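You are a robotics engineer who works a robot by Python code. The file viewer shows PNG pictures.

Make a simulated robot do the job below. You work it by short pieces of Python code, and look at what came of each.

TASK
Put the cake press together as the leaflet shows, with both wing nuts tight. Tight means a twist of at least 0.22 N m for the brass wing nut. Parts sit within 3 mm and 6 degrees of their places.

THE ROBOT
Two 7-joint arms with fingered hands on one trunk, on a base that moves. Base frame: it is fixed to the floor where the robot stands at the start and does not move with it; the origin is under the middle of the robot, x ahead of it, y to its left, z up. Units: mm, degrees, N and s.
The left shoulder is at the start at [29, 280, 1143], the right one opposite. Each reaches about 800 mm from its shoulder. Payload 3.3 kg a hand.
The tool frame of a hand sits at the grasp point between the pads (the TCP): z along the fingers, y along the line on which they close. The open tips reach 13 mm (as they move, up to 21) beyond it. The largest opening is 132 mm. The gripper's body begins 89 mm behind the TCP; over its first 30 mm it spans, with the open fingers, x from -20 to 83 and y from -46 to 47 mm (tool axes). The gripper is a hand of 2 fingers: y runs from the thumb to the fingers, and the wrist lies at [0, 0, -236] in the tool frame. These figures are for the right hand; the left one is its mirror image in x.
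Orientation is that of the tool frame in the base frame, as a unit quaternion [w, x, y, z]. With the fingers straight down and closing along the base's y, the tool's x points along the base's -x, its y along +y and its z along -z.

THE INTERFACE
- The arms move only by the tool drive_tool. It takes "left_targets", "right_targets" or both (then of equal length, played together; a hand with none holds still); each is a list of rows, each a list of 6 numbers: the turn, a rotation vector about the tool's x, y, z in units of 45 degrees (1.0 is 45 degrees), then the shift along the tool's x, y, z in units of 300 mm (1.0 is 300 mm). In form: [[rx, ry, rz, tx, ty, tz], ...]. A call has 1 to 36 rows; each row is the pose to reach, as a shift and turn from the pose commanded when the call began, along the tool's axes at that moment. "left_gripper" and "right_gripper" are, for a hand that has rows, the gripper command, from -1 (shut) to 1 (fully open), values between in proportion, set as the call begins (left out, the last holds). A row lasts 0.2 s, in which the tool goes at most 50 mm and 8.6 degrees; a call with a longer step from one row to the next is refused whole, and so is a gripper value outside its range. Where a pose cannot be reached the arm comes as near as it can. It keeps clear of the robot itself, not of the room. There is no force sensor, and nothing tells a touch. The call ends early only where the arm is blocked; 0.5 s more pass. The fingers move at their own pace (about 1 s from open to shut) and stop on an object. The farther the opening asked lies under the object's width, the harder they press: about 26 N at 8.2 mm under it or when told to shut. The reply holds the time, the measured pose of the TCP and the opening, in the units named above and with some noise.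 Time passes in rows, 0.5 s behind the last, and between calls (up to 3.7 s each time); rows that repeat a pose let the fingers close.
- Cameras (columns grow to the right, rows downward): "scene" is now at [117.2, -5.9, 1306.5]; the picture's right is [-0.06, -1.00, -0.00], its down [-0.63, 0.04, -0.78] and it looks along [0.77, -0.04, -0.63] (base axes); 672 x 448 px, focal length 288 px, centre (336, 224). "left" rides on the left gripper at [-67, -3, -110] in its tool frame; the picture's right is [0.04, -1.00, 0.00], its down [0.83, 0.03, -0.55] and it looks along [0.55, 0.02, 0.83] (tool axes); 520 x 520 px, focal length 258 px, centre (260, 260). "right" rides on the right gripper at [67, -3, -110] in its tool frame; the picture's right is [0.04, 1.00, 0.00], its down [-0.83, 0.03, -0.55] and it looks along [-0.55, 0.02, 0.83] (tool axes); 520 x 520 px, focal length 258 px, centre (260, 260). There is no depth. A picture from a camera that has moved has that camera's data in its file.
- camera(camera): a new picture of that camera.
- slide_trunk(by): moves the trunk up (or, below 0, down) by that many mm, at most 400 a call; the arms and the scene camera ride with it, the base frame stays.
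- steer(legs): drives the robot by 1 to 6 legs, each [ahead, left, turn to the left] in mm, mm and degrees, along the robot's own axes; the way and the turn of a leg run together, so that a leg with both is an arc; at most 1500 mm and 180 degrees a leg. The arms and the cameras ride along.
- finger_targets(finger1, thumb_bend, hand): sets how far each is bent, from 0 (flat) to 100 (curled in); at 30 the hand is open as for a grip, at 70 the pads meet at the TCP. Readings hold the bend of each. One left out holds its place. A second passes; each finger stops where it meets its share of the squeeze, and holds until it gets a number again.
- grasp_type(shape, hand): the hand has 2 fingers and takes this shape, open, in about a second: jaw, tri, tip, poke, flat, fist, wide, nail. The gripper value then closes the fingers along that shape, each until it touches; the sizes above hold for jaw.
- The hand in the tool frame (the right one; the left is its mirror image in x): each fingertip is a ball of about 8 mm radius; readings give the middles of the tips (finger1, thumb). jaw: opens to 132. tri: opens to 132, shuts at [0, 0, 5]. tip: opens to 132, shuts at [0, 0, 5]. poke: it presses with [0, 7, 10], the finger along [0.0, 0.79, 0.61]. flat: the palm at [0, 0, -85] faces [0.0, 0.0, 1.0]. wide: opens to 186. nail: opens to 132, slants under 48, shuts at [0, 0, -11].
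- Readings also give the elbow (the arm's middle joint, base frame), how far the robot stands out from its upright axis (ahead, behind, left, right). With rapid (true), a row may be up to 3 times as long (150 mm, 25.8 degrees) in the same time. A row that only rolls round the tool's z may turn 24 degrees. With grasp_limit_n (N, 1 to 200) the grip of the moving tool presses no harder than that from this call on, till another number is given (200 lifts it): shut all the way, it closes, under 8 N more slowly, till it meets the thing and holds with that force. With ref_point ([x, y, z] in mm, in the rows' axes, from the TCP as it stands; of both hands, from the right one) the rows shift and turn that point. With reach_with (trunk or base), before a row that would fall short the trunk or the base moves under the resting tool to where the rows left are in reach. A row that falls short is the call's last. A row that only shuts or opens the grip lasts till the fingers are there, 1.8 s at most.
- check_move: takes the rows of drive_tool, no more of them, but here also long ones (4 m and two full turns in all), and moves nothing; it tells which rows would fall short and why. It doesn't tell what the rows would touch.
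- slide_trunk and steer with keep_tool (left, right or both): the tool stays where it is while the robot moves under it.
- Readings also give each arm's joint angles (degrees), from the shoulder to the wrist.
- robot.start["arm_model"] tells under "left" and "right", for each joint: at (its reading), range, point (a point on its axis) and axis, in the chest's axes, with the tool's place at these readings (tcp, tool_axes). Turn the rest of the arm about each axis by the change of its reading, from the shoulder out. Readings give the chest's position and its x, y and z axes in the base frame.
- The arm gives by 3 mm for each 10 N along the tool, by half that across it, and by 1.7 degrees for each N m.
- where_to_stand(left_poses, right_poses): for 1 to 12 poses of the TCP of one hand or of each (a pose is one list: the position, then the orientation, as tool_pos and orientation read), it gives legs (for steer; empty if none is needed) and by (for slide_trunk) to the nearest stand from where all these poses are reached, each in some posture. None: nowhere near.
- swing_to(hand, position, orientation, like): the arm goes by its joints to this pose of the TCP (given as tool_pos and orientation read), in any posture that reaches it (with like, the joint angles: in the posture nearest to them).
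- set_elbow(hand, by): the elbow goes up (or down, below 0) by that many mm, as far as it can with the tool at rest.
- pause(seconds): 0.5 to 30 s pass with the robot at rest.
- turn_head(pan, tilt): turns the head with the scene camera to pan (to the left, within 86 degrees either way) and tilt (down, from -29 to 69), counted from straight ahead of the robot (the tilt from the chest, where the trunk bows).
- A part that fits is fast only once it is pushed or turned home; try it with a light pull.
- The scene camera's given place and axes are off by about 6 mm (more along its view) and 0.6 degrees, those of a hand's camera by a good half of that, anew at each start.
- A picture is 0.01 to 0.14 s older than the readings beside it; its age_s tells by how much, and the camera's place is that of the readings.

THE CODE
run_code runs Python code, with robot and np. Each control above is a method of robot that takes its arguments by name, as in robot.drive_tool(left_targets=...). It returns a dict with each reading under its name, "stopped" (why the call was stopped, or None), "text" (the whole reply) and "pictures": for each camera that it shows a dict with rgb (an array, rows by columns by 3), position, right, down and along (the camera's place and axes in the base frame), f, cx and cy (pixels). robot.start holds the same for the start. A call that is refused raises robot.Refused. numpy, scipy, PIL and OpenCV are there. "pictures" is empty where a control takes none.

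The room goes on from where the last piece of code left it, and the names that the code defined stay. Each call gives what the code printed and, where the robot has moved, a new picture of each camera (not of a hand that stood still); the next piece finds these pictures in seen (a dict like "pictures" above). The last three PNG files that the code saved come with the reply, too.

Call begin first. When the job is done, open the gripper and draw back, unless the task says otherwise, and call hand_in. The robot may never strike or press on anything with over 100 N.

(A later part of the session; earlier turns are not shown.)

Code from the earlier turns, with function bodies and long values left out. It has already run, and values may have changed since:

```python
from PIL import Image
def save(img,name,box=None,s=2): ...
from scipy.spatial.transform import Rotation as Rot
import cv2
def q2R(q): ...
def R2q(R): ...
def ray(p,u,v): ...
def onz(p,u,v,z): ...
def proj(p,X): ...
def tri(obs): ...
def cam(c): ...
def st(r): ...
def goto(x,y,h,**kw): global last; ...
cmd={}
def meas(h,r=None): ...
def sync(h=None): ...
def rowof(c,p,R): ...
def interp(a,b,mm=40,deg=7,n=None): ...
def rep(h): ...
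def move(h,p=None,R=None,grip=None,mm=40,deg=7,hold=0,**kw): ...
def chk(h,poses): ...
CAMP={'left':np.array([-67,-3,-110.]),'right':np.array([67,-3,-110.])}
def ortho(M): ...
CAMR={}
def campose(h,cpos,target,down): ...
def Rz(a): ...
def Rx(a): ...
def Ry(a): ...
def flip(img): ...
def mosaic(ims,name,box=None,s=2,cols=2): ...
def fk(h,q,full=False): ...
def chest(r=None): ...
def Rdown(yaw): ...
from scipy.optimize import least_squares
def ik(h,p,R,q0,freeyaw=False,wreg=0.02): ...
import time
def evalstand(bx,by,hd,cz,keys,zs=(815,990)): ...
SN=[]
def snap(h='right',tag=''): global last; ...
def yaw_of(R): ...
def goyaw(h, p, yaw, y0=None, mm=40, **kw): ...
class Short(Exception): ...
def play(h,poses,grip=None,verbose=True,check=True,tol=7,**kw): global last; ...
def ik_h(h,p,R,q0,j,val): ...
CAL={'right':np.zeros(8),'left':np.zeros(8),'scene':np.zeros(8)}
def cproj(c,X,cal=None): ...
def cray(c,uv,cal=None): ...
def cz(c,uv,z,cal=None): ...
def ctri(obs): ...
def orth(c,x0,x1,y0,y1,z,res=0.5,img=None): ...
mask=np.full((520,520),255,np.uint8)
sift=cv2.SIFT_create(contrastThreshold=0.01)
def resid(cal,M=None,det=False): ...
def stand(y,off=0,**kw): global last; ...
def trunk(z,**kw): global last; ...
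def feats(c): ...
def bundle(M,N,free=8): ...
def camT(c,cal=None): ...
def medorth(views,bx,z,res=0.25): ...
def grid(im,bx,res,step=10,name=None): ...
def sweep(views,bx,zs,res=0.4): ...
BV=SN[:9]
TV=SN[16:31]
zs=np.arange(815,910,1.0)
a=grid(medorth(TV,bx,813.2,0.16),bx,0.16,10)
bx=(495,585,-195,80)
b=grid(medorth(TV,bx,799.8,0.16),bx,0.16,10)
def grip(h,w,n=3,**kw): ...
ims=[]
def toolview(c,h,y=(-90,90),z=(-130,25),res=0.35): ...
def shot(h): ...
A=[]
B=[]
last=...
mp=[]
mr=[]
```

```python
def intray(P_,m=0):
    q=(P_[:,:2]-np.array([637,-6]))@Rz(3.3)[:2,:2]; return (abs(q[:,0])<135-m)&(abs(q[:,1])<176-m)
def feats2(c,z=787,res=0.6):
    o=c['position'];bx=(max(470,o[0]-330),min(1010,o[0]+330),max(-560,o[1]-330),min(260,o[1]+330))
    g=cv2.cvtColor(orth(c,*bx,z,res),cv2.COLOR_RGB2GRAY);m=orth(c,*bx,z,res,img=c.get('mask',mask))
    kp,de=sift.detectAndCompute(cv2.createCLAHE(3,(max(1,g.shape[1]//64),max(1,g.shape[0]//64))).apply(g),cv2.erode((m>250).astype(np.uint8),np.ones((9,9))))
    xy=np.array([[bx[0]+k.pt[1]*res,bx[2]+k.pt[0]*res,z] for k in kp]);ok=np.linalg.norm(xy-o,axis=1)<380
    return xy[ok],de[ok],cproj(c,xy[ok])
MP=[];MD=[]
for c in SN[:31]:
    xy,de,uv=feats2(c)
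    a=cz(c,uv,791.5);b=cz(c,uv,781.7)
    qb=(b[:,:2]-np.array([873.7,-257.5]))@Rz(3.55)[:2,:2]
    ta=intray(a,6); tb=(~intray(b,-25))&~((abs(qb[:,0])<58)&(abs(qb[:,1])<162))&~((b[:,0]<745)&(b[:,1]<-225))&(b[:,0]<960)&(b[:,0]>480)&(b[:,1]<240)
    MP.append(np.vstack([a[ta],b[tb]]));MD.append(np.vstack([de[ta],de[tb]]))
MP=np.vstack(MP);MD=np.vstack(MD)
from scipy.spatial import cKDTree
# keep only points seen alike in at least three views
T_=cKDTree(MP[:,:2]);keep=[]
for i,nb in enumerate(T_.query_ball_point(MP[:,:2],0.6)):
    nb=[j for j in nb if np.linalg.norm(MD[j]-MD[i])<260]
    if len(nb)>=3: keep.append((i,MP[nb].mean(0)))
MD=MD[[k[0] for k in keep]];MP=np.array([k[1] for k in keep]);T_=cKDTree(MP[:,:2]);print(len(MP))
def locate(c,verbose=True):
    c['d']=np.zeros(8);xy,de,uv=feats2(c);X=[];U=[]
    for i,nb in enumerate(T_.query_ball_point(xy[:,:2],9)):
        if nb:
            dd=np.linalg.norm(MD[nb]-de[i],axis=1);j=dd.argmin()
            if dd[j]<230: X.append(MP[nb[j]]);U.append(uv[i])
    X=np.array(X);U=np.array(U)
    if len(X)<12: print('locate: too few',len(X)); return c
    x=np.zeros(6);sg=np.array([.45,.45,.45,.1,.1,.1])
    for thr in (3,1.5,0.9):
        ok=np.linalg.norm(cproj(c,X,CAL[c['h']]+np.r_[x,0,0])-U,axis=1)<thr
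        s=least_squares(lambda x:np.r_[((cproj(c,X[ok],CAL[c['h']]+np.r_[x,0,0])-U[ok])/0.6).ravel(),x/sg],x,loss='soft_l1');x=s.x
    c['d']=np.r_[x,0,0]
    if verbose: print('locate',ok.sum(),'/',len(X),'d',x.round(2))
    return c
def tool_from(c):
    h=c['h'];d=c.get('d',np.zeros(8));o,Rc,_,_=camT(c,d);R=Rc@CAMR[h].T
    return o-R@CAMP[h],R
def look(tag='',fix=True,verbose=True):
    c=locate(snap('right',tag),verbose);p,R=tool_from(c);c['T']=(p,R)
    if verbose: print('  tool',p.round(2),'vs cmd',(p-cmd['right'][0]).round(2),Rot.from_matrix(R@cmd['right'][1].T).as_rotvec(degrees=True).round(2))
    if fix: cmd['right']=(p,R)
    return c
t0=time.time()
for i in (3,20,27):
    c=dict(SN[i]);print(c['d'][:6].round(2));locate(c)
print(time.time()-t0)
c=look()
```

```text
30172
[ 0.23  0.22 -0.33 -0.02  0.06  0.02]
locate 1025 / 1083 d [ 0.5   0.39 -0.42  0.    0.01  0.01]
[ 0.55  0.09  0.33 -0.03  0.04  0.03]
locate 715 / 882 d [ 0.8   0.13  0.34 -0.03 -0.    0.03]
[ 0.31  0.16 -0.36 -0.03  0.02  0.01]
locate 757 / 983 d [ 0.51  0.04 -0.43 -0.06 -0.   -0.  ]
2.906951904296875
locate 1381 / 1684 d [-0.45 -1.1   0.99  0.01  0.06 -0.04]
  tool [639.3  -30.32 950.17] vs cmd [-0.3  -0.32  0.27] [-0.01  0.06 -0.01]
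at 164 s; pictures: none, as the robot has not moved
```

```python
def locate(c,verbose=True):
    c['d']=np.zeros(8);xy,de,uv=feats2(c);X=[];U=[]
    for i,nb in enumerate(T_.query_ball_point(xy[:,:2],9)):
        if nb:
            dd=np.linalg.norm(MD[nb]-de[i],axis=1);j=dd.argmin()
            if dd[j]<230: X.append(MP[nb[j]]);U.append(uv[i])
    X=np.array(X);U=np.array(U)
    if len(X)<12: print('locate: too few',len(X)); return c
    x=np.zeros(6);sg=np.array([.7,.7,.7,.1,.1,.1])
    for thr in (6,3,1.5,1.0):
        ok=np.linalg.norm(cproj(c,X,CAL[c['h']]+np.r_[x,0,0])-U,axis=1)<thr
        s=least_squares(lambda x:np.r_[((cproj(c,X[ok],CAL[c['h']]+np.r_[x,0,0])-U[ok])/0.6).ravel(),x/sg],x,loss='soft_l1');x=s.x
    c['d']=np.r_[x,0,0]
    if verbose: print('locate',ok.sum(),'/',len(X),'d',x.round(2))
    return c
BA=3.55;BC=np.array([873.7,-257.5]);bu=np.array([-np.sin(np.radians(BA)),np.cos(np.radians(BA))])
SOCK={'sq':BC,'hex':BC+74*bu,'rd':BC-74*bu};POST={'R':BC+128*bu,'L':BC-128*bu};print(SOCK,POST)
def ngon(n,ap,ang):
    a=np.radians(ang+(np.arange(n+1)+0.5)*360/n);return np.stack([np.cos(a),np.sin(a)],1)*ap/np.cos(np.pi/n)
def octo(hw,ch,ang):
    v=[];
    for k in range(4): v+=[Rz(ang+90*k)[:2,:2]@np.array(p) for p in [(hw,hw-ch),(hw-ch,hw)]]
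    return np.array(v+[v[0]])
def shape(kind,size,ang):
    return {'hex':lambda:ngon(6,size/2,ang+90),'sq':lambda:octo(size/2,size*0.092,ang),'rd':lambda:ngon(48,size/2,0)}[kind]()
def overlay(c,curves,name=None,box=(130,110,390,370),s=4):
    im=np.array(Image.fromarray(c['rgb']).crop(box).resize(((box[2]-box[0])*s,(box[3]-box[1])*s),Image.LANCZOS))
    for X,col in curves:
        uv=(cproj(c,X)-np.array(box[:2])+0.5)*s-0.5
        cv2.polylines(im,[np.round(uv*16).astype(np.int32)],False,col,1,cv2.LINE_AA,4)
    if name: Image.fromarray(im).save(name)
    return im
def at(xy,cen,z): return np.c_[xy+np.array(cen[:2]),np.full(len(xy),z)]
def approach(xy,yaw,zs,w=None,mm=40):
    for k,z in enumerate(zs):
        if k==0: goyaw('right',[xy[0],xy[1],z],yaw,grip=None if w is None else w/66-1,verbose=False)
        else: move('right',[xy[0],xy[1],z],Rdown(yaw),mm=mm,verbose=False)
        c=look()
    return c
RING={'hex':(612.3,-50.9,2.6),'sq':(613.1,41.3,17.5),'rd':(626.1,-153.3,0)};RS={'hex':49.3,'sq':47.6,'rd':53.7}
yaw=302.6
c=approach(RING['hex'],yaw,[930,860,830],w=66)
move('right',[612.3,-50.9,812],Rdown(yaw),mm=10);c=look()
overlay(c,[(at(shape('hex',RS['hex'],2.6),RING['hex'],813.3),(255,0,0))],'a.png');
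```

```text
{'sq': array([ 873.7, -257.5]), 'hex': array([ 869.118, -183.642]), 'rd': array([ 878.282, -331.358])} {'R': array([ 865.774, -129.746]), 'L': array([ 881.626, -385.254])}
locate 847 / 1087 d [ 0.53 -1.51  0.7   0.   -0.02 -0.03]
  tool [611.97 -51.05 930.01] vs cmd [-0.33 -0.15  0.01] [-0.2  0.2  0.1]
locate 552 / 721 d [ 0.55 -0.01 -0.16  0.09  0.12  0.06]
  tool [613.47 -50.16 860.4 ] vs cmd [1.17 0.74 0.4 ] [-0.07 -0.08  0.  ]
locate 269 / 393 d [ 0.53 -0.49  0.41 -0.07  0.11 -0.02]
  tool [611.33 -51.26 829.82] vs cmd [-0.97 -0.36 -0.18] [-0.04 -0.05 -0.01]
right pos [611.7 -49.9 812.1] err [-0.6  1.   0.1] rot [-0.  -0.  -0.1] w 65.7 J [3.3, 105.7, -67.4, 90.5, -24.7, 15.1, -29.2]
locate 211 / 314 d [-0.12 -1.44 -0.12 -0.02 -0.01 -0.01]
  tool [611.73 -51.45 812.26] vs cmd [-0.57 -0.55  0.26] [-0.05 -0.06  0.02]
at 168 s; pictures: scene, right, a.png
```

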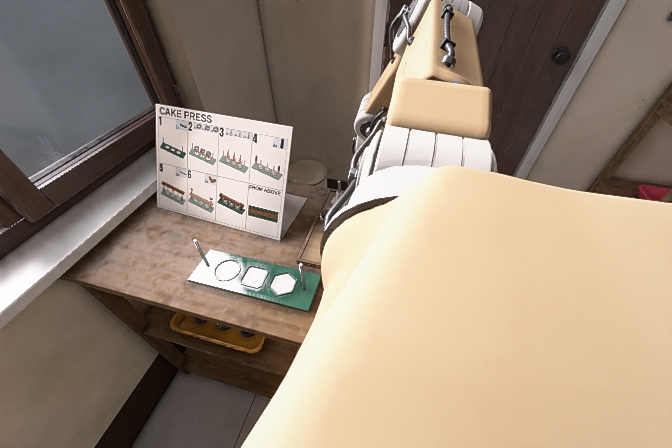

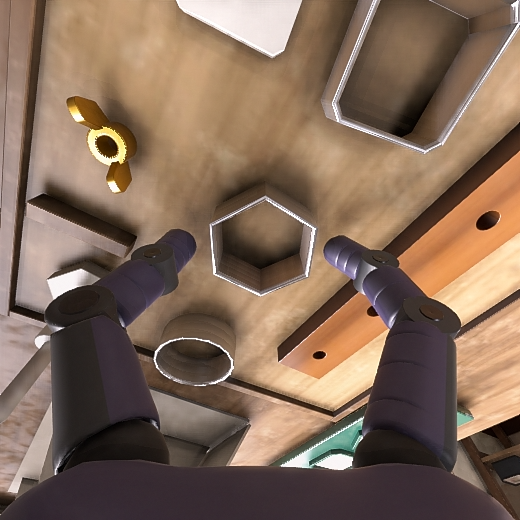

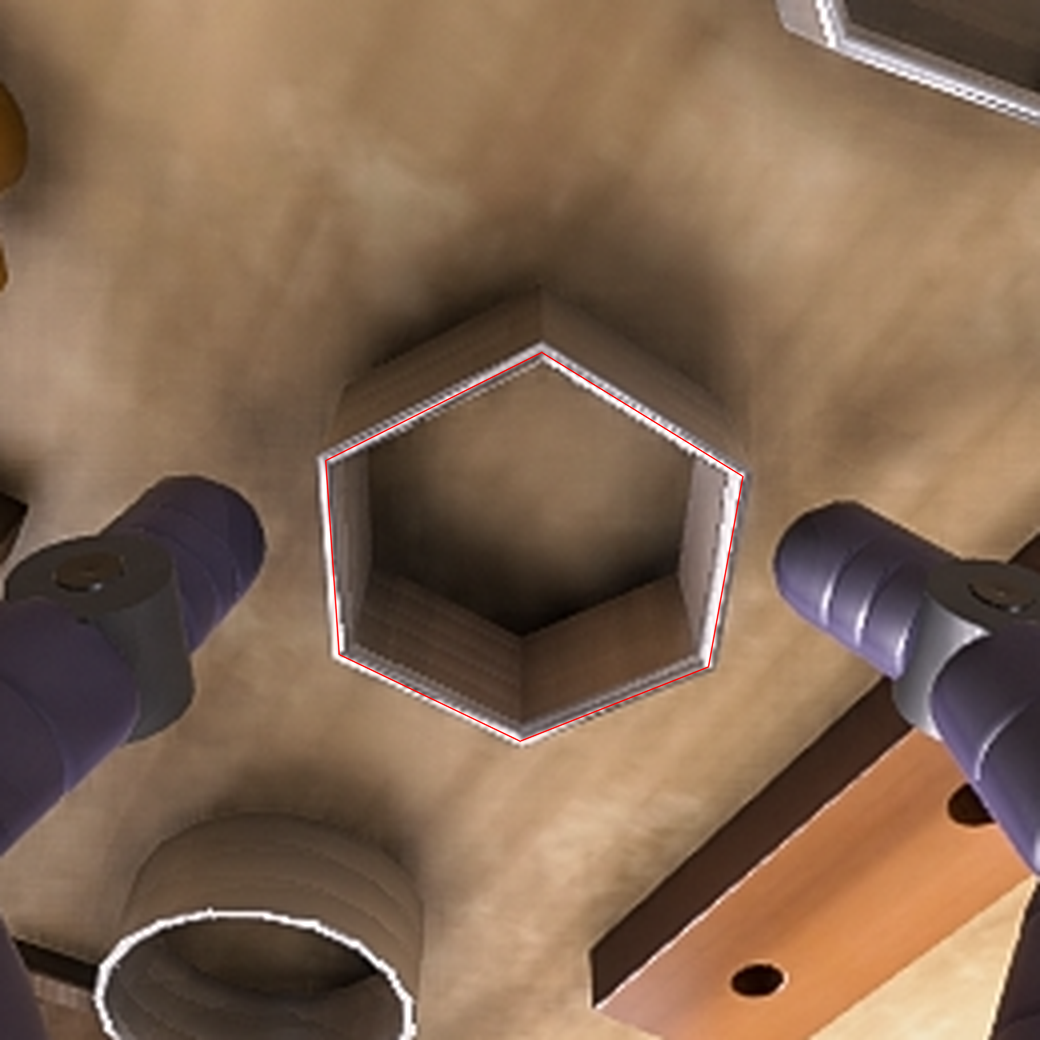

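```python
R=Rdown(yaw)
move('right',np.array([612.3,-50.9,812])+R[:,1]*0.5,R,verbose=False)
grip('right',0,n=8,grasp_limit_n=14)
c0=look(fix=False)
a=overlay(c0,[(at(shape('hex',RS['hex'],2.6),RING['hex'],813.3),(255,0,0))],s=3)
def inhand(c,Xw):
    p,R=c['T'];return (Xw-p)@R
def outhand(c,Xt):
    p,R=c['T'];return Xt@R.T+p
top_t=inhand(c0,at(shape('hex',RS['hex'],2.6),RING['hex'],813.3));bot_t=inhand(c0,at(shape('hex',RS['hex']+2,2.6),RING['hex'],791.5))
move('right',cmd['right'][0]+[0,0,50],mm=12)
c=look()
b=overlay(c,[(outhand(c,top_t),(255,0,0)),(outhand(c,bot_t),(0,255,0))],s=3)
Image.fromarray(np.hstack([a,b])).save('a.png')
```

```text
right width 45.9 [[-0.1, 30.8, 4.5], [0.0, -31.2, 3.7]] [56.0, 56.0]
locate 183 / 302 d [-0.33 -0.93 -0.51  0.03 -0.01  0.06]
  tool [612.37 -50.85 811.43] vs cmd [-0.35 -0.22 -0.57] [-0.05 -0.02 -0.  ]
right pos [613.7 -49.  860.6] err [ 1.   1.6 -1.4] rot [-0.1  0.1 -0.1] w 45.9 J [5.2, 114.4, -68.1, 96.8, -25.2, 18.1, -27.5]
locate 463 / 580 d [ 0.28 -0.3   0.04 -0.04  0.03  0.01]
  tool [613.54 -50.53 861.31] vs cmd [ 0.82  0.11 -0.69] [-0.07  0.03 -0.01]
at 173 s; pictures: scene, right, a.png
```

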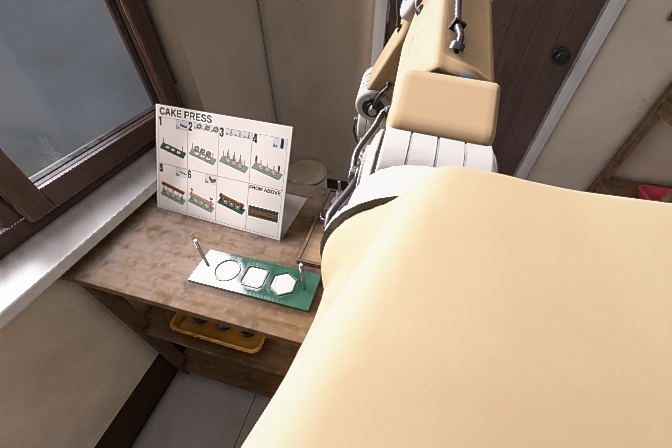

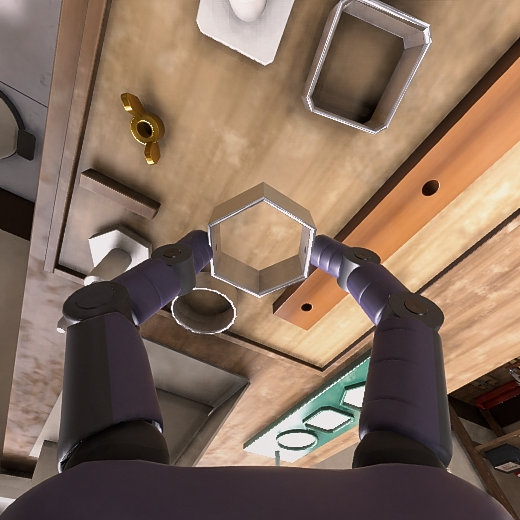

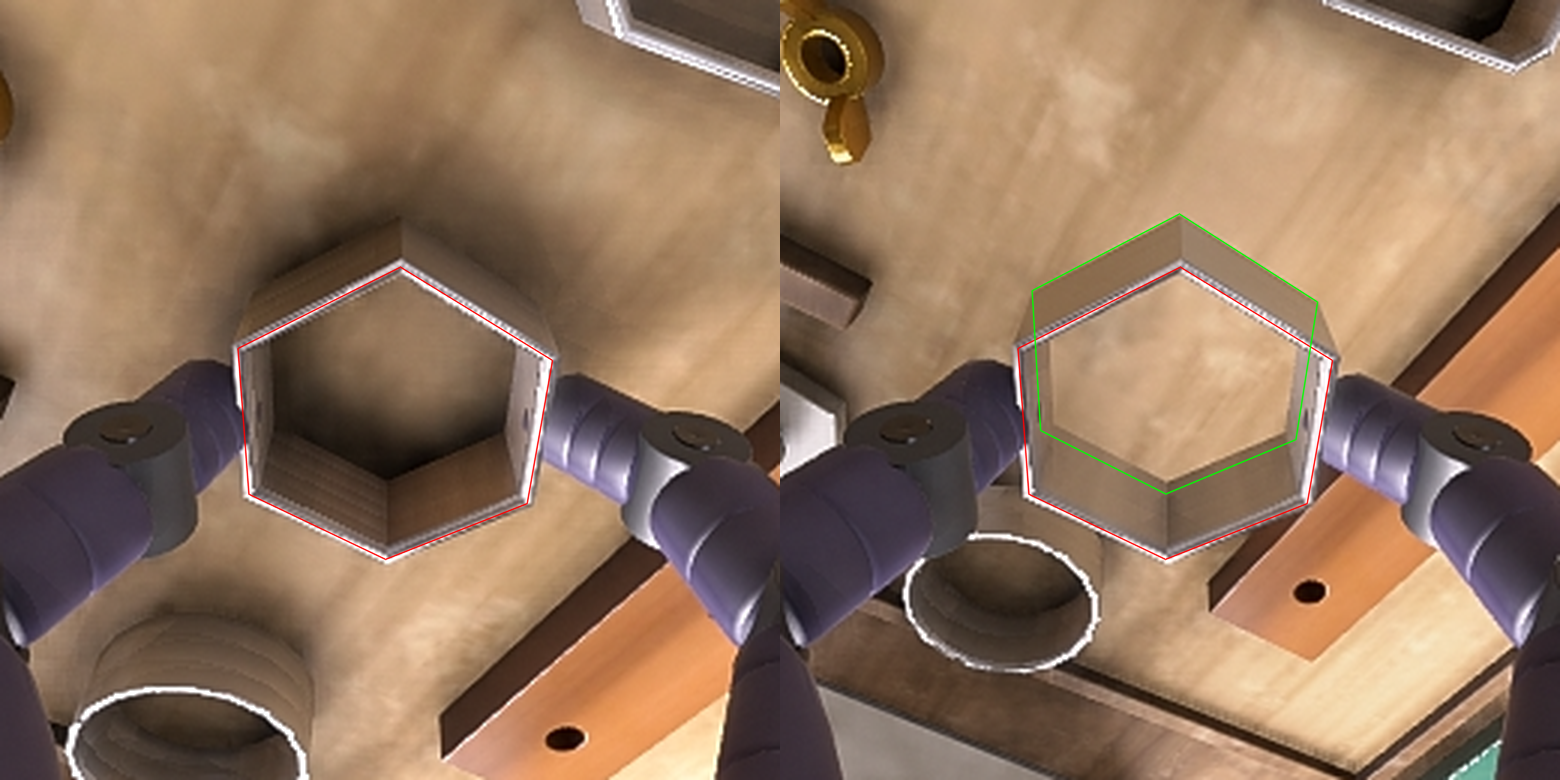

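```python
def hold_from(c,cen,z,ang):
    p,R=c['T'];return (R.T@(np.r_[cen[0],cen[1],z]-p),R.T@Rz(ang))
def tool_for(Hd,cen,z,ang):
    R=Rz(ang)@Hd[1].T;return np.r_[cen[0],cen[1],z]-R@Hd[0],R
def obj_of(Hd,c):
    p,R=c['T'];Ro=R@Hd[1];return p+R@Hd[0],Ro
HD=hold_from(c0,RING['hex'],791.5,2.6);print(HD[0])
def servo(Hd,cen,z,ang,tol=0.35,n=4,mm=15):
    for k in range(n):
        move('right',*tool_for(Hd,cen,z,ang),mm=mm,verbose=False);c=look(verbose=False)
        po,Ro=obj_of(Hd,c);e=po-np.r_[cen[0],cen[1],z];er=Rot.from_matrix(Ro@Rz(ang).T).as_rotvec(degrees=True)
        print('servo z',z,'err',e.round(2),er.round(2),'d',c['d'][:3].round(1))
        if np.linalg.norm(e[:2])<tol and abs(e[2])<1: break
    return c
move('right',[613,-51,930]);move('right',[680,-60,935])
stand(-130,186);rep('right')
p,R=tool_for(HD,SOCK['hex'],915,BA)
move('right',p,R);c=look()
c=servo(HD,SOCK['hex'],830,BA,n=1,mm=25)
c=servo(HD,SOCK['hex'],803,BA)
overlay(c,[(outhand(c,top_t),(255,0,0)),(outhand(c,bot_t),(0,255,0)),(at(shape('hex',53,BA),SOCK['hex'],796.5),(0,0,255))],'a.png');
```

```text
[ 0.011 -0.082 19.931]
right pos [612.3 -52.4 931. ] err [-0.7 -1.4  1. ] rot [-0.2  0.2 -0.1] w 45.8 J [7.4, 125.3, -66.7, 101.2, -27.7, 25.1, -26.8]
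right pos [679.3 -60.1 935.8] err [-0.7 -0.1  0.8] rot [-0.1  0.2 -0.1] w 45.8 J [9.4, 129.7, -62.0, 117.9, -30.3, 15.7, -17.9]
stopped: None | t 177.1 | base [1470.4, -124.8, -86.5] | chest [1465.1, -130.2, 1230.8] | out [324.0, 307.0, 372.0, 662.0]
right pos [ 879.6 -292.4  935.8] err [0. 0. 0.] rot [0. 0. 0.] w 45.8 J [8.9, 129.5, -61.4, 117.5, -30.8, 16.1, -17.8]
right pos [ 870.9 -183.1  934.2] err [ 1.7  0.5 -0.7] rot [-0.1 -0.2 -0.2] w 45.8 J [19.5, 136.8, -89.8, 121.2, -19.2, 14.8, -34.6]
locate 697 / 767 d [-0.13 -0.79 -0.26 -0.02 -0.06  0.04]
  tool [ 870.37 -184.05  934.38] vs cmd [ 1.18 -0.46 -0.55] [-0.08 -0.14 -0.1 ]
servo z 830 err [-0.34 -0.36  0.17] [ 0.14 -0.25 -0.16] d [-0.4 -0.1 -0.4]
servo z 803 err [-0.19  0.86 -0.07] [-0.03  0.46  0.3 ] d [0.2 0.3 0.4]
servo z 803 err [-0.47  0.26  0.57] [ 0.2  -0.02 -0.18] d [-0.1 -0.2 -0.1]
servo z 803 err [ 0.94 -0.86 -0.13] [-0.18 -0.2   0.21] d [ 0.3  0.3 -0.5]
servo z 803 err [-1.04  0.27  0.27] [ 0.13  0.32 -0.16] d [ 0.  -0.6 -0.1]
at 182 s; pictures: scene, right, left, a.png
```

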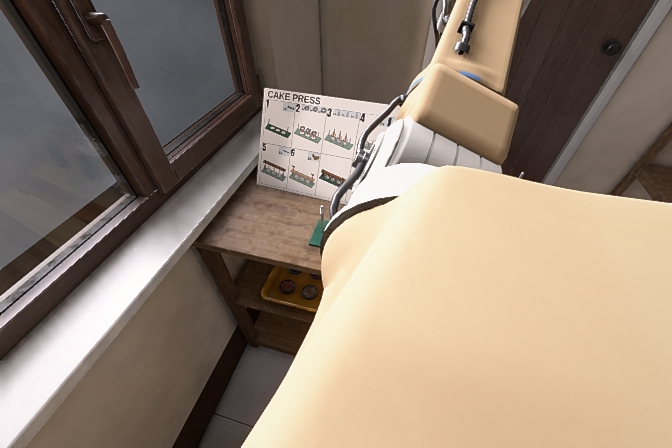

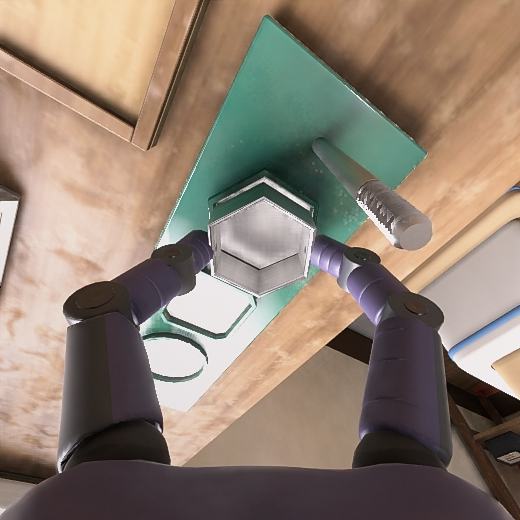

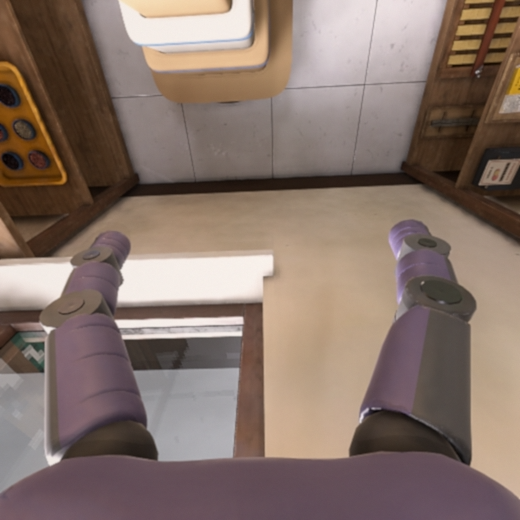

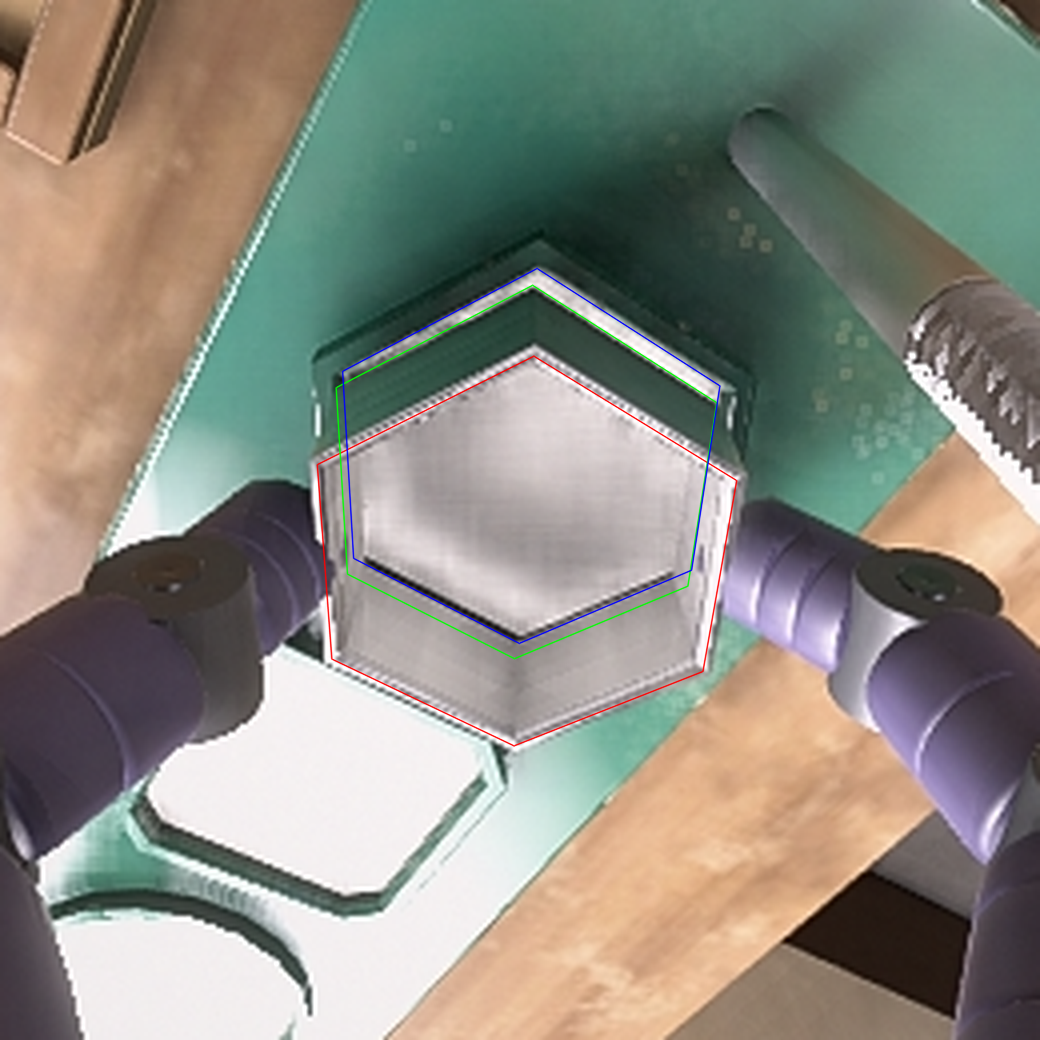

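```python
def show_err(c,Hd,cen,z,ang):
    po,Ro=obj_of(Hd,c);e=po-np.r_[cen[0],cen[1],z];er=Rot.from_matrix(Ro@Rz(ang).T).as_rotvec(degrees=True)
    print('err',e.round(2),er.round(2),'d',c['d'][:6].round(2),'read',meas('right')[0],last['right_joint angles']);return e,er
for k in range(2):
    last=robot.pause(seconds=0.5);c=look(fix=False);show_err(c,HD,SOCK['hex'],803,BA)
for k in range(4):
    play('right',[cmd['right']]*2,verbose=False,check=False);c=look(fix=False,verbose=False);show_err(c,HD,SOCK['hex'],803,BA)
```

```text
locate 218 / 245 d [-0.12 -0.75 -0.04  0.01  0.02 -0.01]
  tool [ 868.18 -183.38  823.19] vs cmd [-0.07 -0.01 -0.01] [ 0.01  0.   -0.03]
err [-1.11  0.26  0.25] [ 0.14  0.32 -0.19] d [-0.12 -0.75 -0.04  0.01  0.02 -0.01] read [ 867.2 -182.3  824.2] [22.5, 115.8, -100.2, 111.8, -12.2, 2.2, -34.8]
locate 215 / 246 d [-0.11 -0.71 -0.04  0.03  0.03 -0.02]
  tool [ 868.22 -183.46  823.2 ] vs cmd [-0.04 -0.09  0.  ] [ 0.02  0.01 -0.02]
err [-1.08  0.18  0.27] [ 0.16  0.32 -0.18] d [-0.11 -0.71 -0.04  0.03  0.03 -0.02] read [ 867.2 -182.3  824.2] [22.5, 115.8, -100.2, 111.8, -12.2, 2.2, -34.8]
err [-1.04  0.2   0.27] [ 0.15  0.35 -0.17] d [ 0.   -0.67 -0.04  0.04  0.   -0.04] read [ 867.2 -182.3  824.2] [22.5, 115.8, -100.2, 111.8, -12.2, 2.2, -34.8]
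err [-1.04  0.19  0.23] [ 0.14  0.32 -0.18] d [-0.05 -0.75 -0.01  0.02  0.02 -0.02] read [ 867.2 -182.3  824.2] [22.5, 115.8, -100.2, 111.8, -12.2, 2.2, -34.8]
err [-1.05  0.22  0.28] [ 0.15  0.34 -0.17] d [-0.02 -0.71 -0.06  0.03  0.01 -0.03] read [ 867.2 -182.3  824.2] [22.5, 115.8, -100.2, 111.8, -12.2, 2.2, -34.8]
err [-1.05  0.22  0.28] [ 0.13  0.32 -0.18] d [-0.03 -0.76 -0.07  0.01  0.01 -0.02] read [ 867.2 -182.3  824.2] [22.5, 115.8, -100.2, 111.8, -12.2, 2.2, -34.8]
at 185 s; pictures: scene
```

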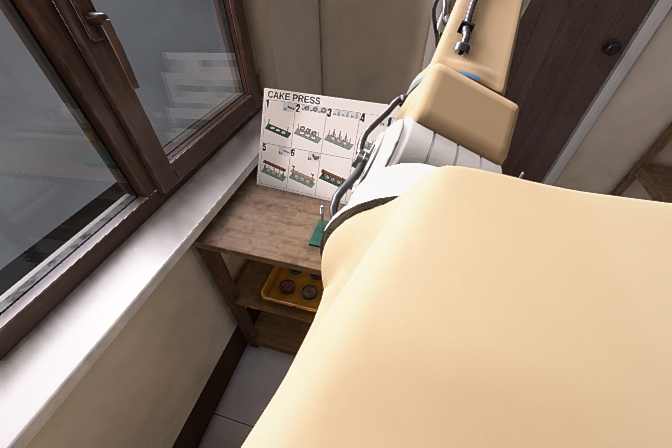

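```python
pp=c['T'][0];RR=c['T'][1]
for d in [(0.5,0,0),(0.5,0,0),(0,0,2),(0,0,2),(0,0,-2),(0,0,-2),(0,-0.5,0),(0,0.5,0),(0.05,0,0)]:
    move('right',cmd['right'][0]+np.array(d),verbose=False,check=False,hold=1);c=look(fix=False,verbose=False)
    print(d,'moved',(c['T'][0]-pp).round(2),Rot.from_matrix(c['T'][1]@RR.T).as_rotvec(degrees=True).round(2),'total err',(c['T'][0]-cmd['right'][0]).round(2),last['right_joint angles']);pp,RR=c['T']
```

```text
(0.5, 0, 0) moved [ 1.04 -0.22 -0.76] [0.01 0.01 0.01] total err [ 0.53 -0.27 -0.74] [22.5, 115.7, -100.2, 111.9, -12.2, 2.0, -34.7]
(0.5, 0, 0) moved [0.66 0.03 0.35] [ 0.01 -0.01 -0.  ] total err [ 0.69 -0.25 -0.4 ] [22.5, 115.8, -100.2, 112.2, -12.2, 1.8, -34.7]
(0, 0, 2) moved [-0.31  0.6   2.11] [-0.01 -0.01  0.01] total err [ 0.39  0.35 -0.28] [22.4, 116.2, -100.1, 112.3, -12.3, 2.1, -34.8]
(0, 0, 2) moved [-0.2  -0.09  2.18] [-0.03 -0.01 -0.02] total err [ 0.19  0.26 -0.11] [22.3, 116.6, -99.9, 112.6, -12.5, 2.2, -34.8]
(0, 0, -2) moved [-0.2  -0.19 -2.23] [ 0.05  0.01 -0.01] total err [-0.01  0.07 -0.33] [22.4, 116.1, -100.0, 112.3, -12.3, 2.1, -34.7]
(0, 0, -2) moved [ 0.67  0.13 -1.81] [-0.07  0.03  0.01] total err [ 0.66  0.2  -0.14] [22.4, 115.8, -100.2, 112.2, -12.1, 1.8, -34.7]
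(0, -0.5, 0) moved [ 0.02 -0.59 -0.62] [0.07 0.02 0.  ] total err [ 0.67  0.11 -0.76] [22.4, 115.7, -100.1, 112.1, -12.2, 1.8, -34.7]
(0, 0.5, 0) moved [-0.26  0.24  0.14] [ 0.   -0.05  0.01] total err [ 0.41 -0.15 -0.62] [22.4, 115.7, -100.2, 112.1, -12.1, 1.9, -34.7]
(0.05, 0, 0) moved [-0.09  0.07  0.02] [ 0.    0.01 -0.01] total err [ 0.27 -0.08 -0.6 ] [22.4, 115.7, -100.2, 112.1, -12.1, 1.9, -34.7]
at 190 s; pictures: scene
```

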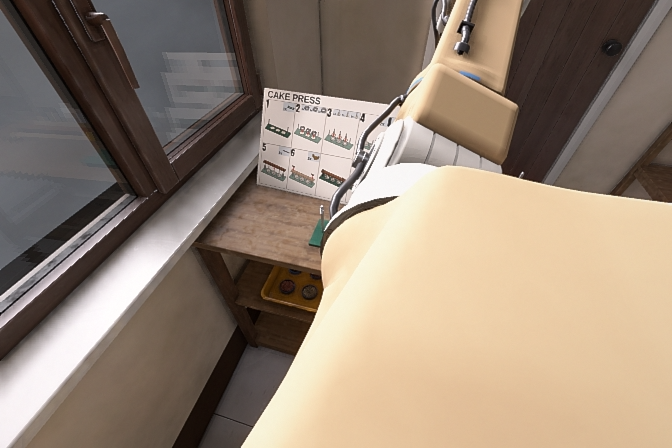

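```python
KF={'n':0}
def lookavg(reset=False,verbose=False):
    c=look(fix=False,verbose=verbose);p,R=c['T']
    if reset: KF['n']=0
    KF['n']+=1;g=max(1/KF['n'],0.3)
    cmd['right']=(cmd['right'][0]+g*(p-cmd['right'][0]),R);return c
def put(Hd,cen,z,ang,mm=10,avg=True,rt=0.45,reset=False):
    pt,Rt=tool_for(Hd,cen,z,ang);Rc=cmd['right'][1]
    if np.degrees(Rot.from_matrix(Rt@Rc.T).magnitude())<rt: Rt=Rc;pt=np.r_[cen[0],cen[1],z]-Rc@Hd[0]
    move('right',pt,Rt,mm=mm,verbose=False,hold=1)
    c=lookavg(reset) if avg else look(fix=False,verbose=False)
    po,Ro=obj_of(Hd,c);e=po-np.r_[cen[0],cen[1],z];er=Rot.from_matrix(Ro@Rz(ang).T).as_rotvec(degrees=True)
    print('z',z,'err',e.round(2),er.round(2),'w',last['right_width']);c['e']=e;return c
cmd['right']=(cmd['right'][0]+np.array([0.4,0.05,-0.4]),c['T'][1]);KF['n']=4
c=put(HD,SOCK['hex'],799.5,BA)
c=put(HD,SOCK['hex'],796.5,BA,avg=False)
a=overlay(c,[(outhand(c,top_t),(255,0,0)),(outhand(c,bot_t),(0,255,0))],s=3)
c=put(HD,SOCK['hex'],794,BA,avg=False)
b=overlay(c,[(outhand(c,top_t),(255,0,0)),(outhand(c,bot_t),(0,255,0))],s=3)
Image.fromarray(np.hstack([a,b])).save('a.png')
```

```text
z 799.5 err [ 0.07 -0.31 -0.76] [ 0.13  0.32 -0.19] w 45.8
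z 796.5 err [0.1  0.05 0.31] [ 0.13  0.29 -0.17] w 45.8
z 794 err [-0.13  0.36  0.43] [ 0.15  0.28 -0.19] w 45.8
at 192 s; pictures: scene, right, a.png
```

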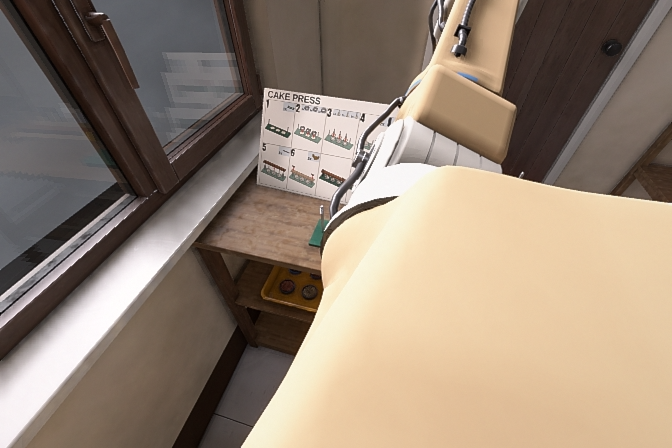

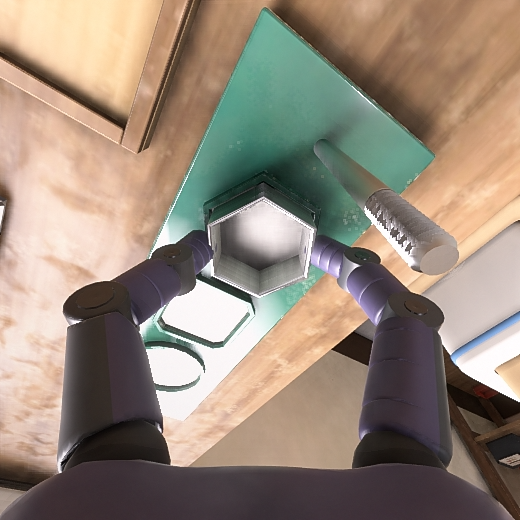

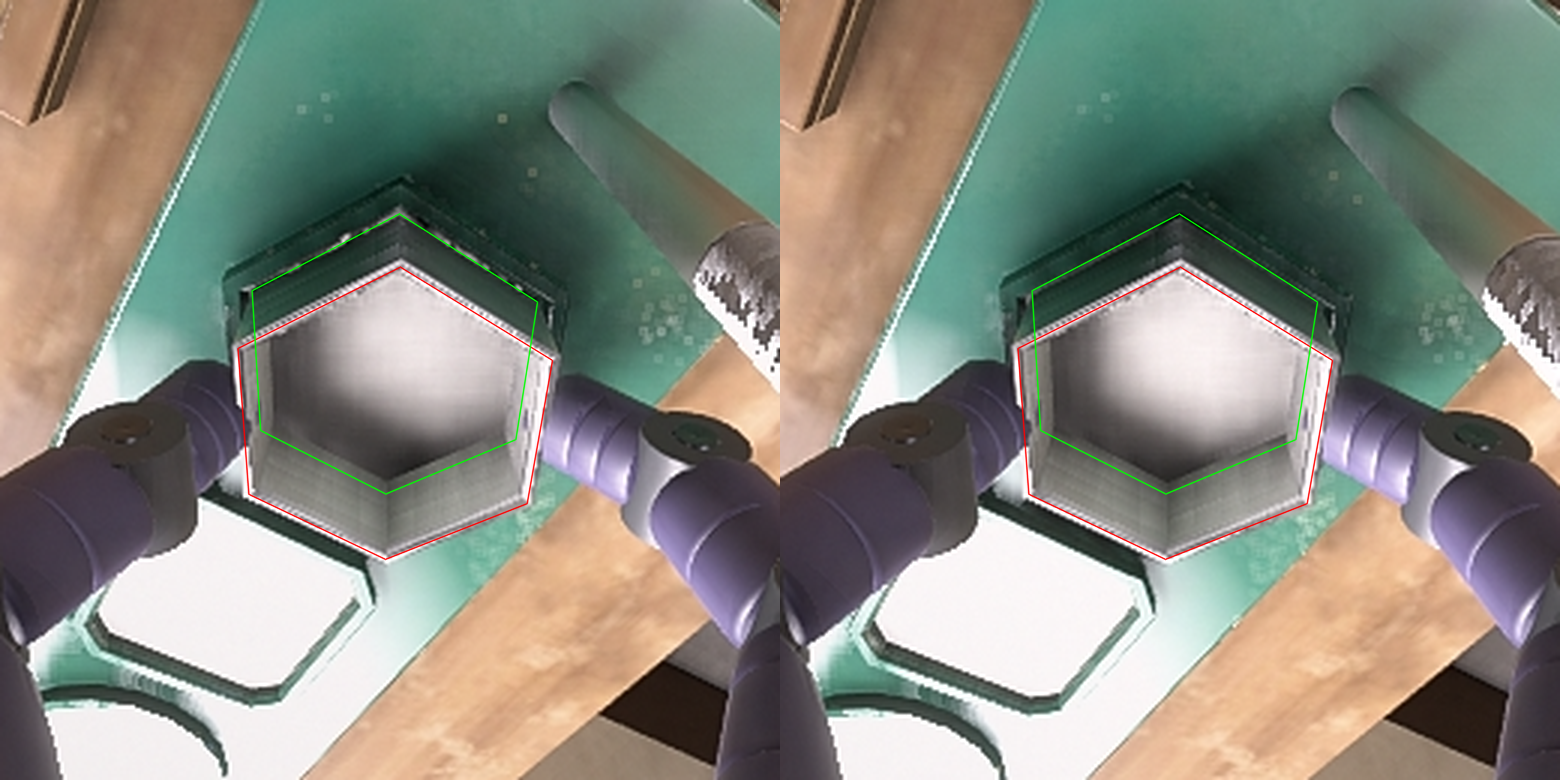

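```python
for z in (792,790.5):
    c=put(HD,SOCK['hex'],z,BA,avg=False)
a=overlay(c,[(outhand(c,top_t),(255,0,0))],s=3)
grip('right',64,n=4)
move('right',cmd['right'][0]+[0,0,30],mm=15,verbose=False);c1=look()
move('right',cmd['right'][0]+[0,0,85],mm=30,verbose=False);c2=look()
b=overlay(c1,[(at(shape('hex',RS['hex'],BA),SOCK['hex'],815.5),(255,0,0))],s=3)
Image.fromarray(np.hstack([a,b])).save('a.png')
```

```text
z 792 err [-0.08  0.4   2.06] [ 0.17  0.35 -0.2 ] w 45.8
z 790.5 err [-0.2   0.42  3.  ] [ 0.16  0.34 -0.23] w 46.1
right width 64.5 [[-0.6, 39.7, 3.9], [0.0, -40.3, 4.6]] [50.0, 50.0]
locate 294 / 335 d [0.86 0.14 0.61 0.04 0.05 0.05]
  tool [ 869.45 -183.25  840.17] vs cmd [ 0.15  0.39 -0.26] [-0.02  0.14 -0.  ]
locate 780 / 856 d [ 0.43 -0.99  0.66  0.12  0.01  0.06]
  tool [ 869.93 -184.41  926.4 ] vs cmd [ 0.48 -1.16  1.23] [ 0.03 -0.04 -0.02]
at 196 s; pictures: scene, right, a.png
```

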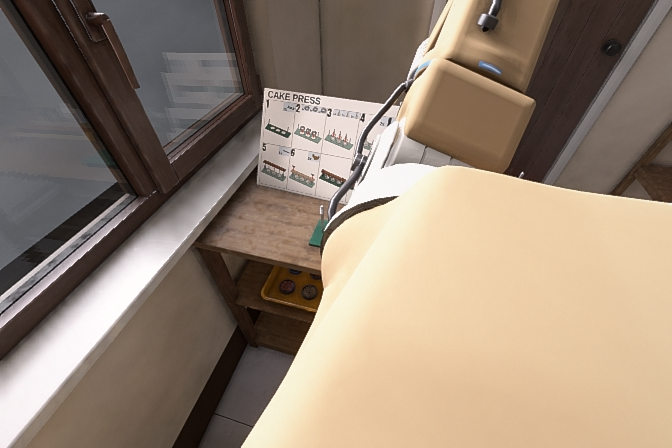

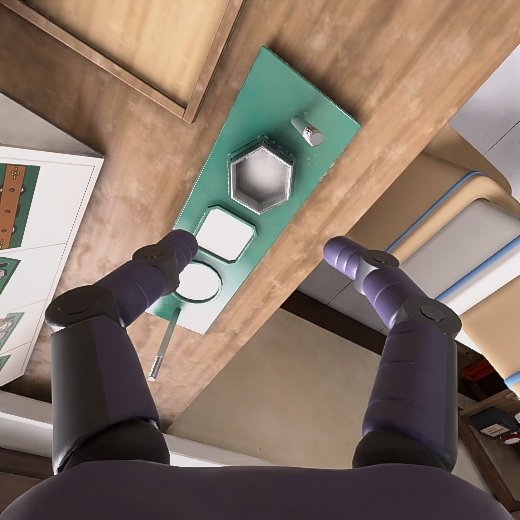

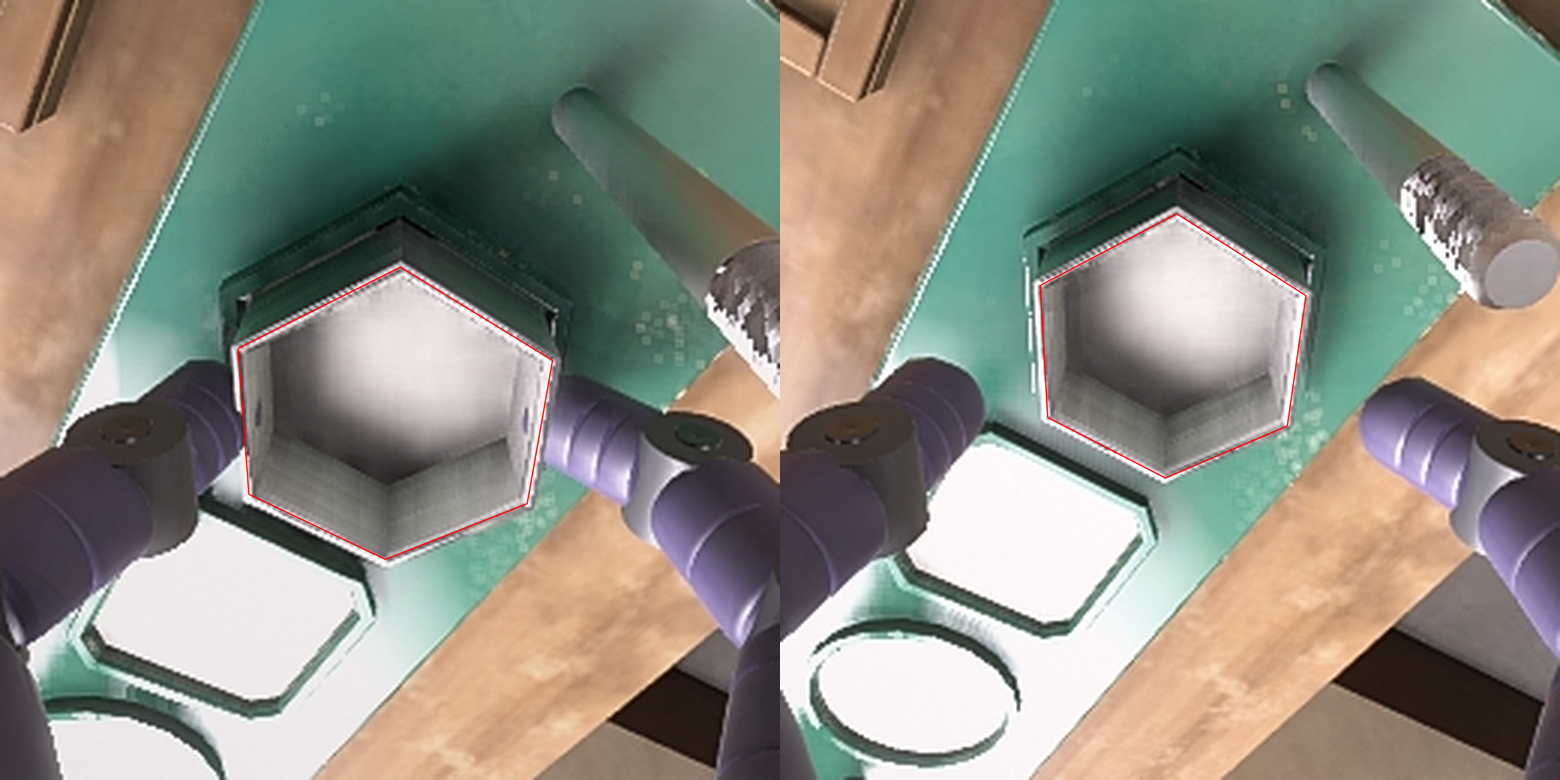

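```python
ZB=794.0
def carry(z=940,yaw=None):
    bx,by,_=last['robot x, y, heading'];p=cmd['right'][0]
    if p[2]<z-3: move('right',[p[0],p[1],z],mm=30,verbose=False)
    if yaw is None: move('right',[bx-589,by-165,z],verbose=False)
    else: goyaw('right',[bx-589,by-165,z],yaw,verbose=False)
def to_tray(y=105,z=940,yaw=None): carry(z,yaw);stand(y)
def to_press(y=-130,z=940,yaw=None): carry(z,yaw);stand(y,186)
ID=(np.zeros(3),np.diag([-1.,1,-1]).T)   # tool itself as the object; angle = yaw
def hover(xy,yaw,zs,w,yoff=0.5):
    xy=np.array(xy[:2])+Rdown(yaw)[:2,1]*yoff
    goyaw('right',[xy[0],xy[1],zs[0]],yaw,grip=w/66-1,verbose=False);lookavg(True)
    for z in zs[1:]: c=put(ID,xy,z,yaw,mm=25 if z>zs[-1]+10 else 10)
    return c
to_tray(135,yaw=260)
yaw=242.5
c=hover(RING['sq'],yaw,[930,870,832,812.5],74)
overlay(c,[(at(shape('sq',RS['sq'],17.5),RING['sq'],813.3),(255,0,0))],'a.png');
```

```text
stopped: None | t 200.9 | base [1262.6, 133.2, -86.5] | chest [1260.8, 129.7, 1232.3] | out [327.0, 307.0, 373.0, 669.0]
z 870 err [-0.19  0.68  0.51] [0.35 0.2  0.11] w 74.2
z 832 err [ 0.29  0.25 -0.9 ] [0.36 0.23 0.12] w 74.2
z 812.5 err [ 0.07  0.08 -0.08] [0.39 0.1  0.14] w 74.2
at 205 s; pictures: scene, right, left, a.png
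```

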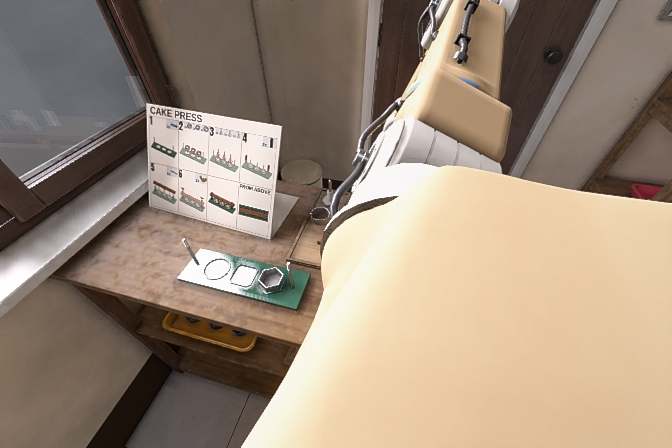

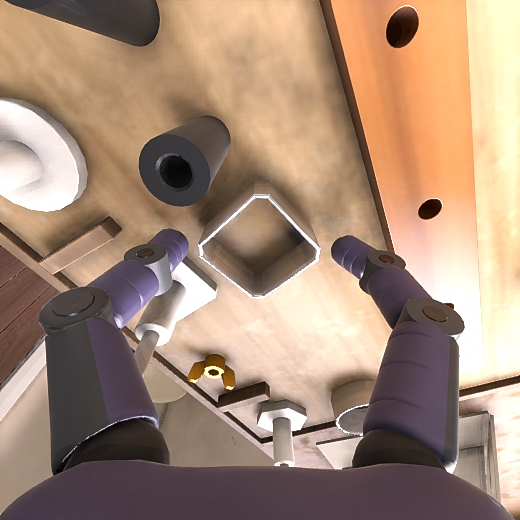

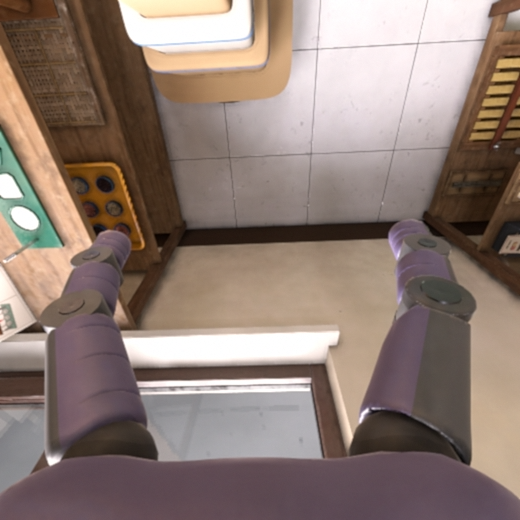

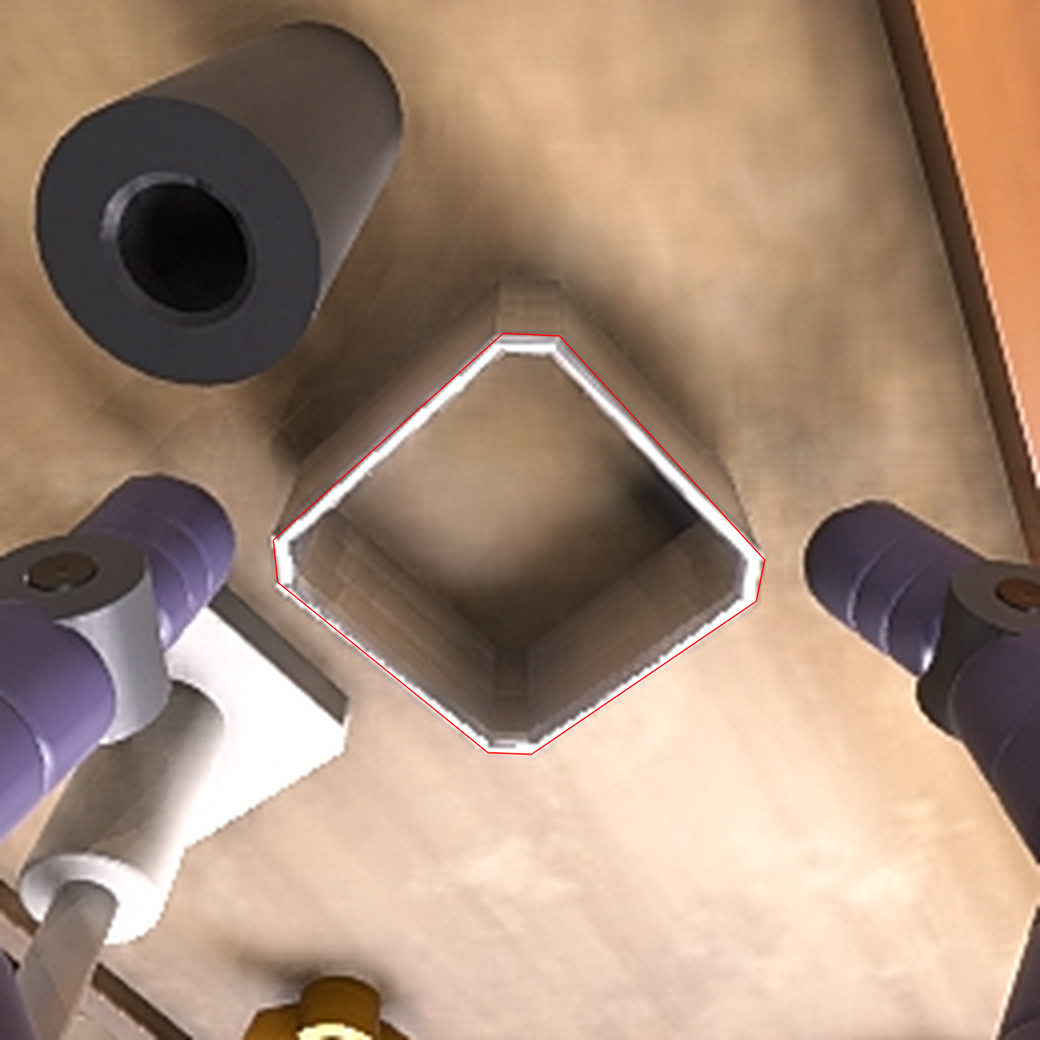

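```python
def take(curves_w,cen,z0,ang,force=14,lift=45,box=(130,110,390,370)):
    global HD,CT
    grip('right',0,n=8,grasp_limit_n=force)
    c0=look(fix=False,verbose=False);HD=hold_from(c0,cen,z0,ang);CT=[inhand(c0,X) for X in curves_w];print('in hand',HD[0])
    a=overlay(c0,[(X,col) for X,col in zip(curves_w,COL)],s=3,box=box)
    move('right',cmd['right'][0]+[0,0,lift],mm=12,verbose=False);c=lookavg(True)
    b=held(c,box);Image.fromarray(np.hstack([a,b])).save('a.png');return c
COL=[(255,0,0),(0,255,0),(0,255,255),(255,0,255),(255,255,0),(255,128,0),(255,0,0),(0,255,0)]
def held(c,box=(130,110,390,370),extra=[],s=3): return overlay(c,[(outhand(c,X),col) for X,col in zip(CT,COL)]+extra,s=s,box=box)
RS['sq']=45.8
c=take([at(shape('sq',RS['sq'],17.5),RING['sq'],813.3),at(shape('sq',RS['sq']+2,17.5),RING['sq'],791.5)],RING['sq'],791.5,17.5)
```

```text
right width 55.1 [[0.7, 35.9, 4.7], [-0.1, -35.7, 4.3]] [53.0, 53.0]
in hand [-0.408 -0.195 20.763]
at 209 s; pictures: scene, right, a.png
```

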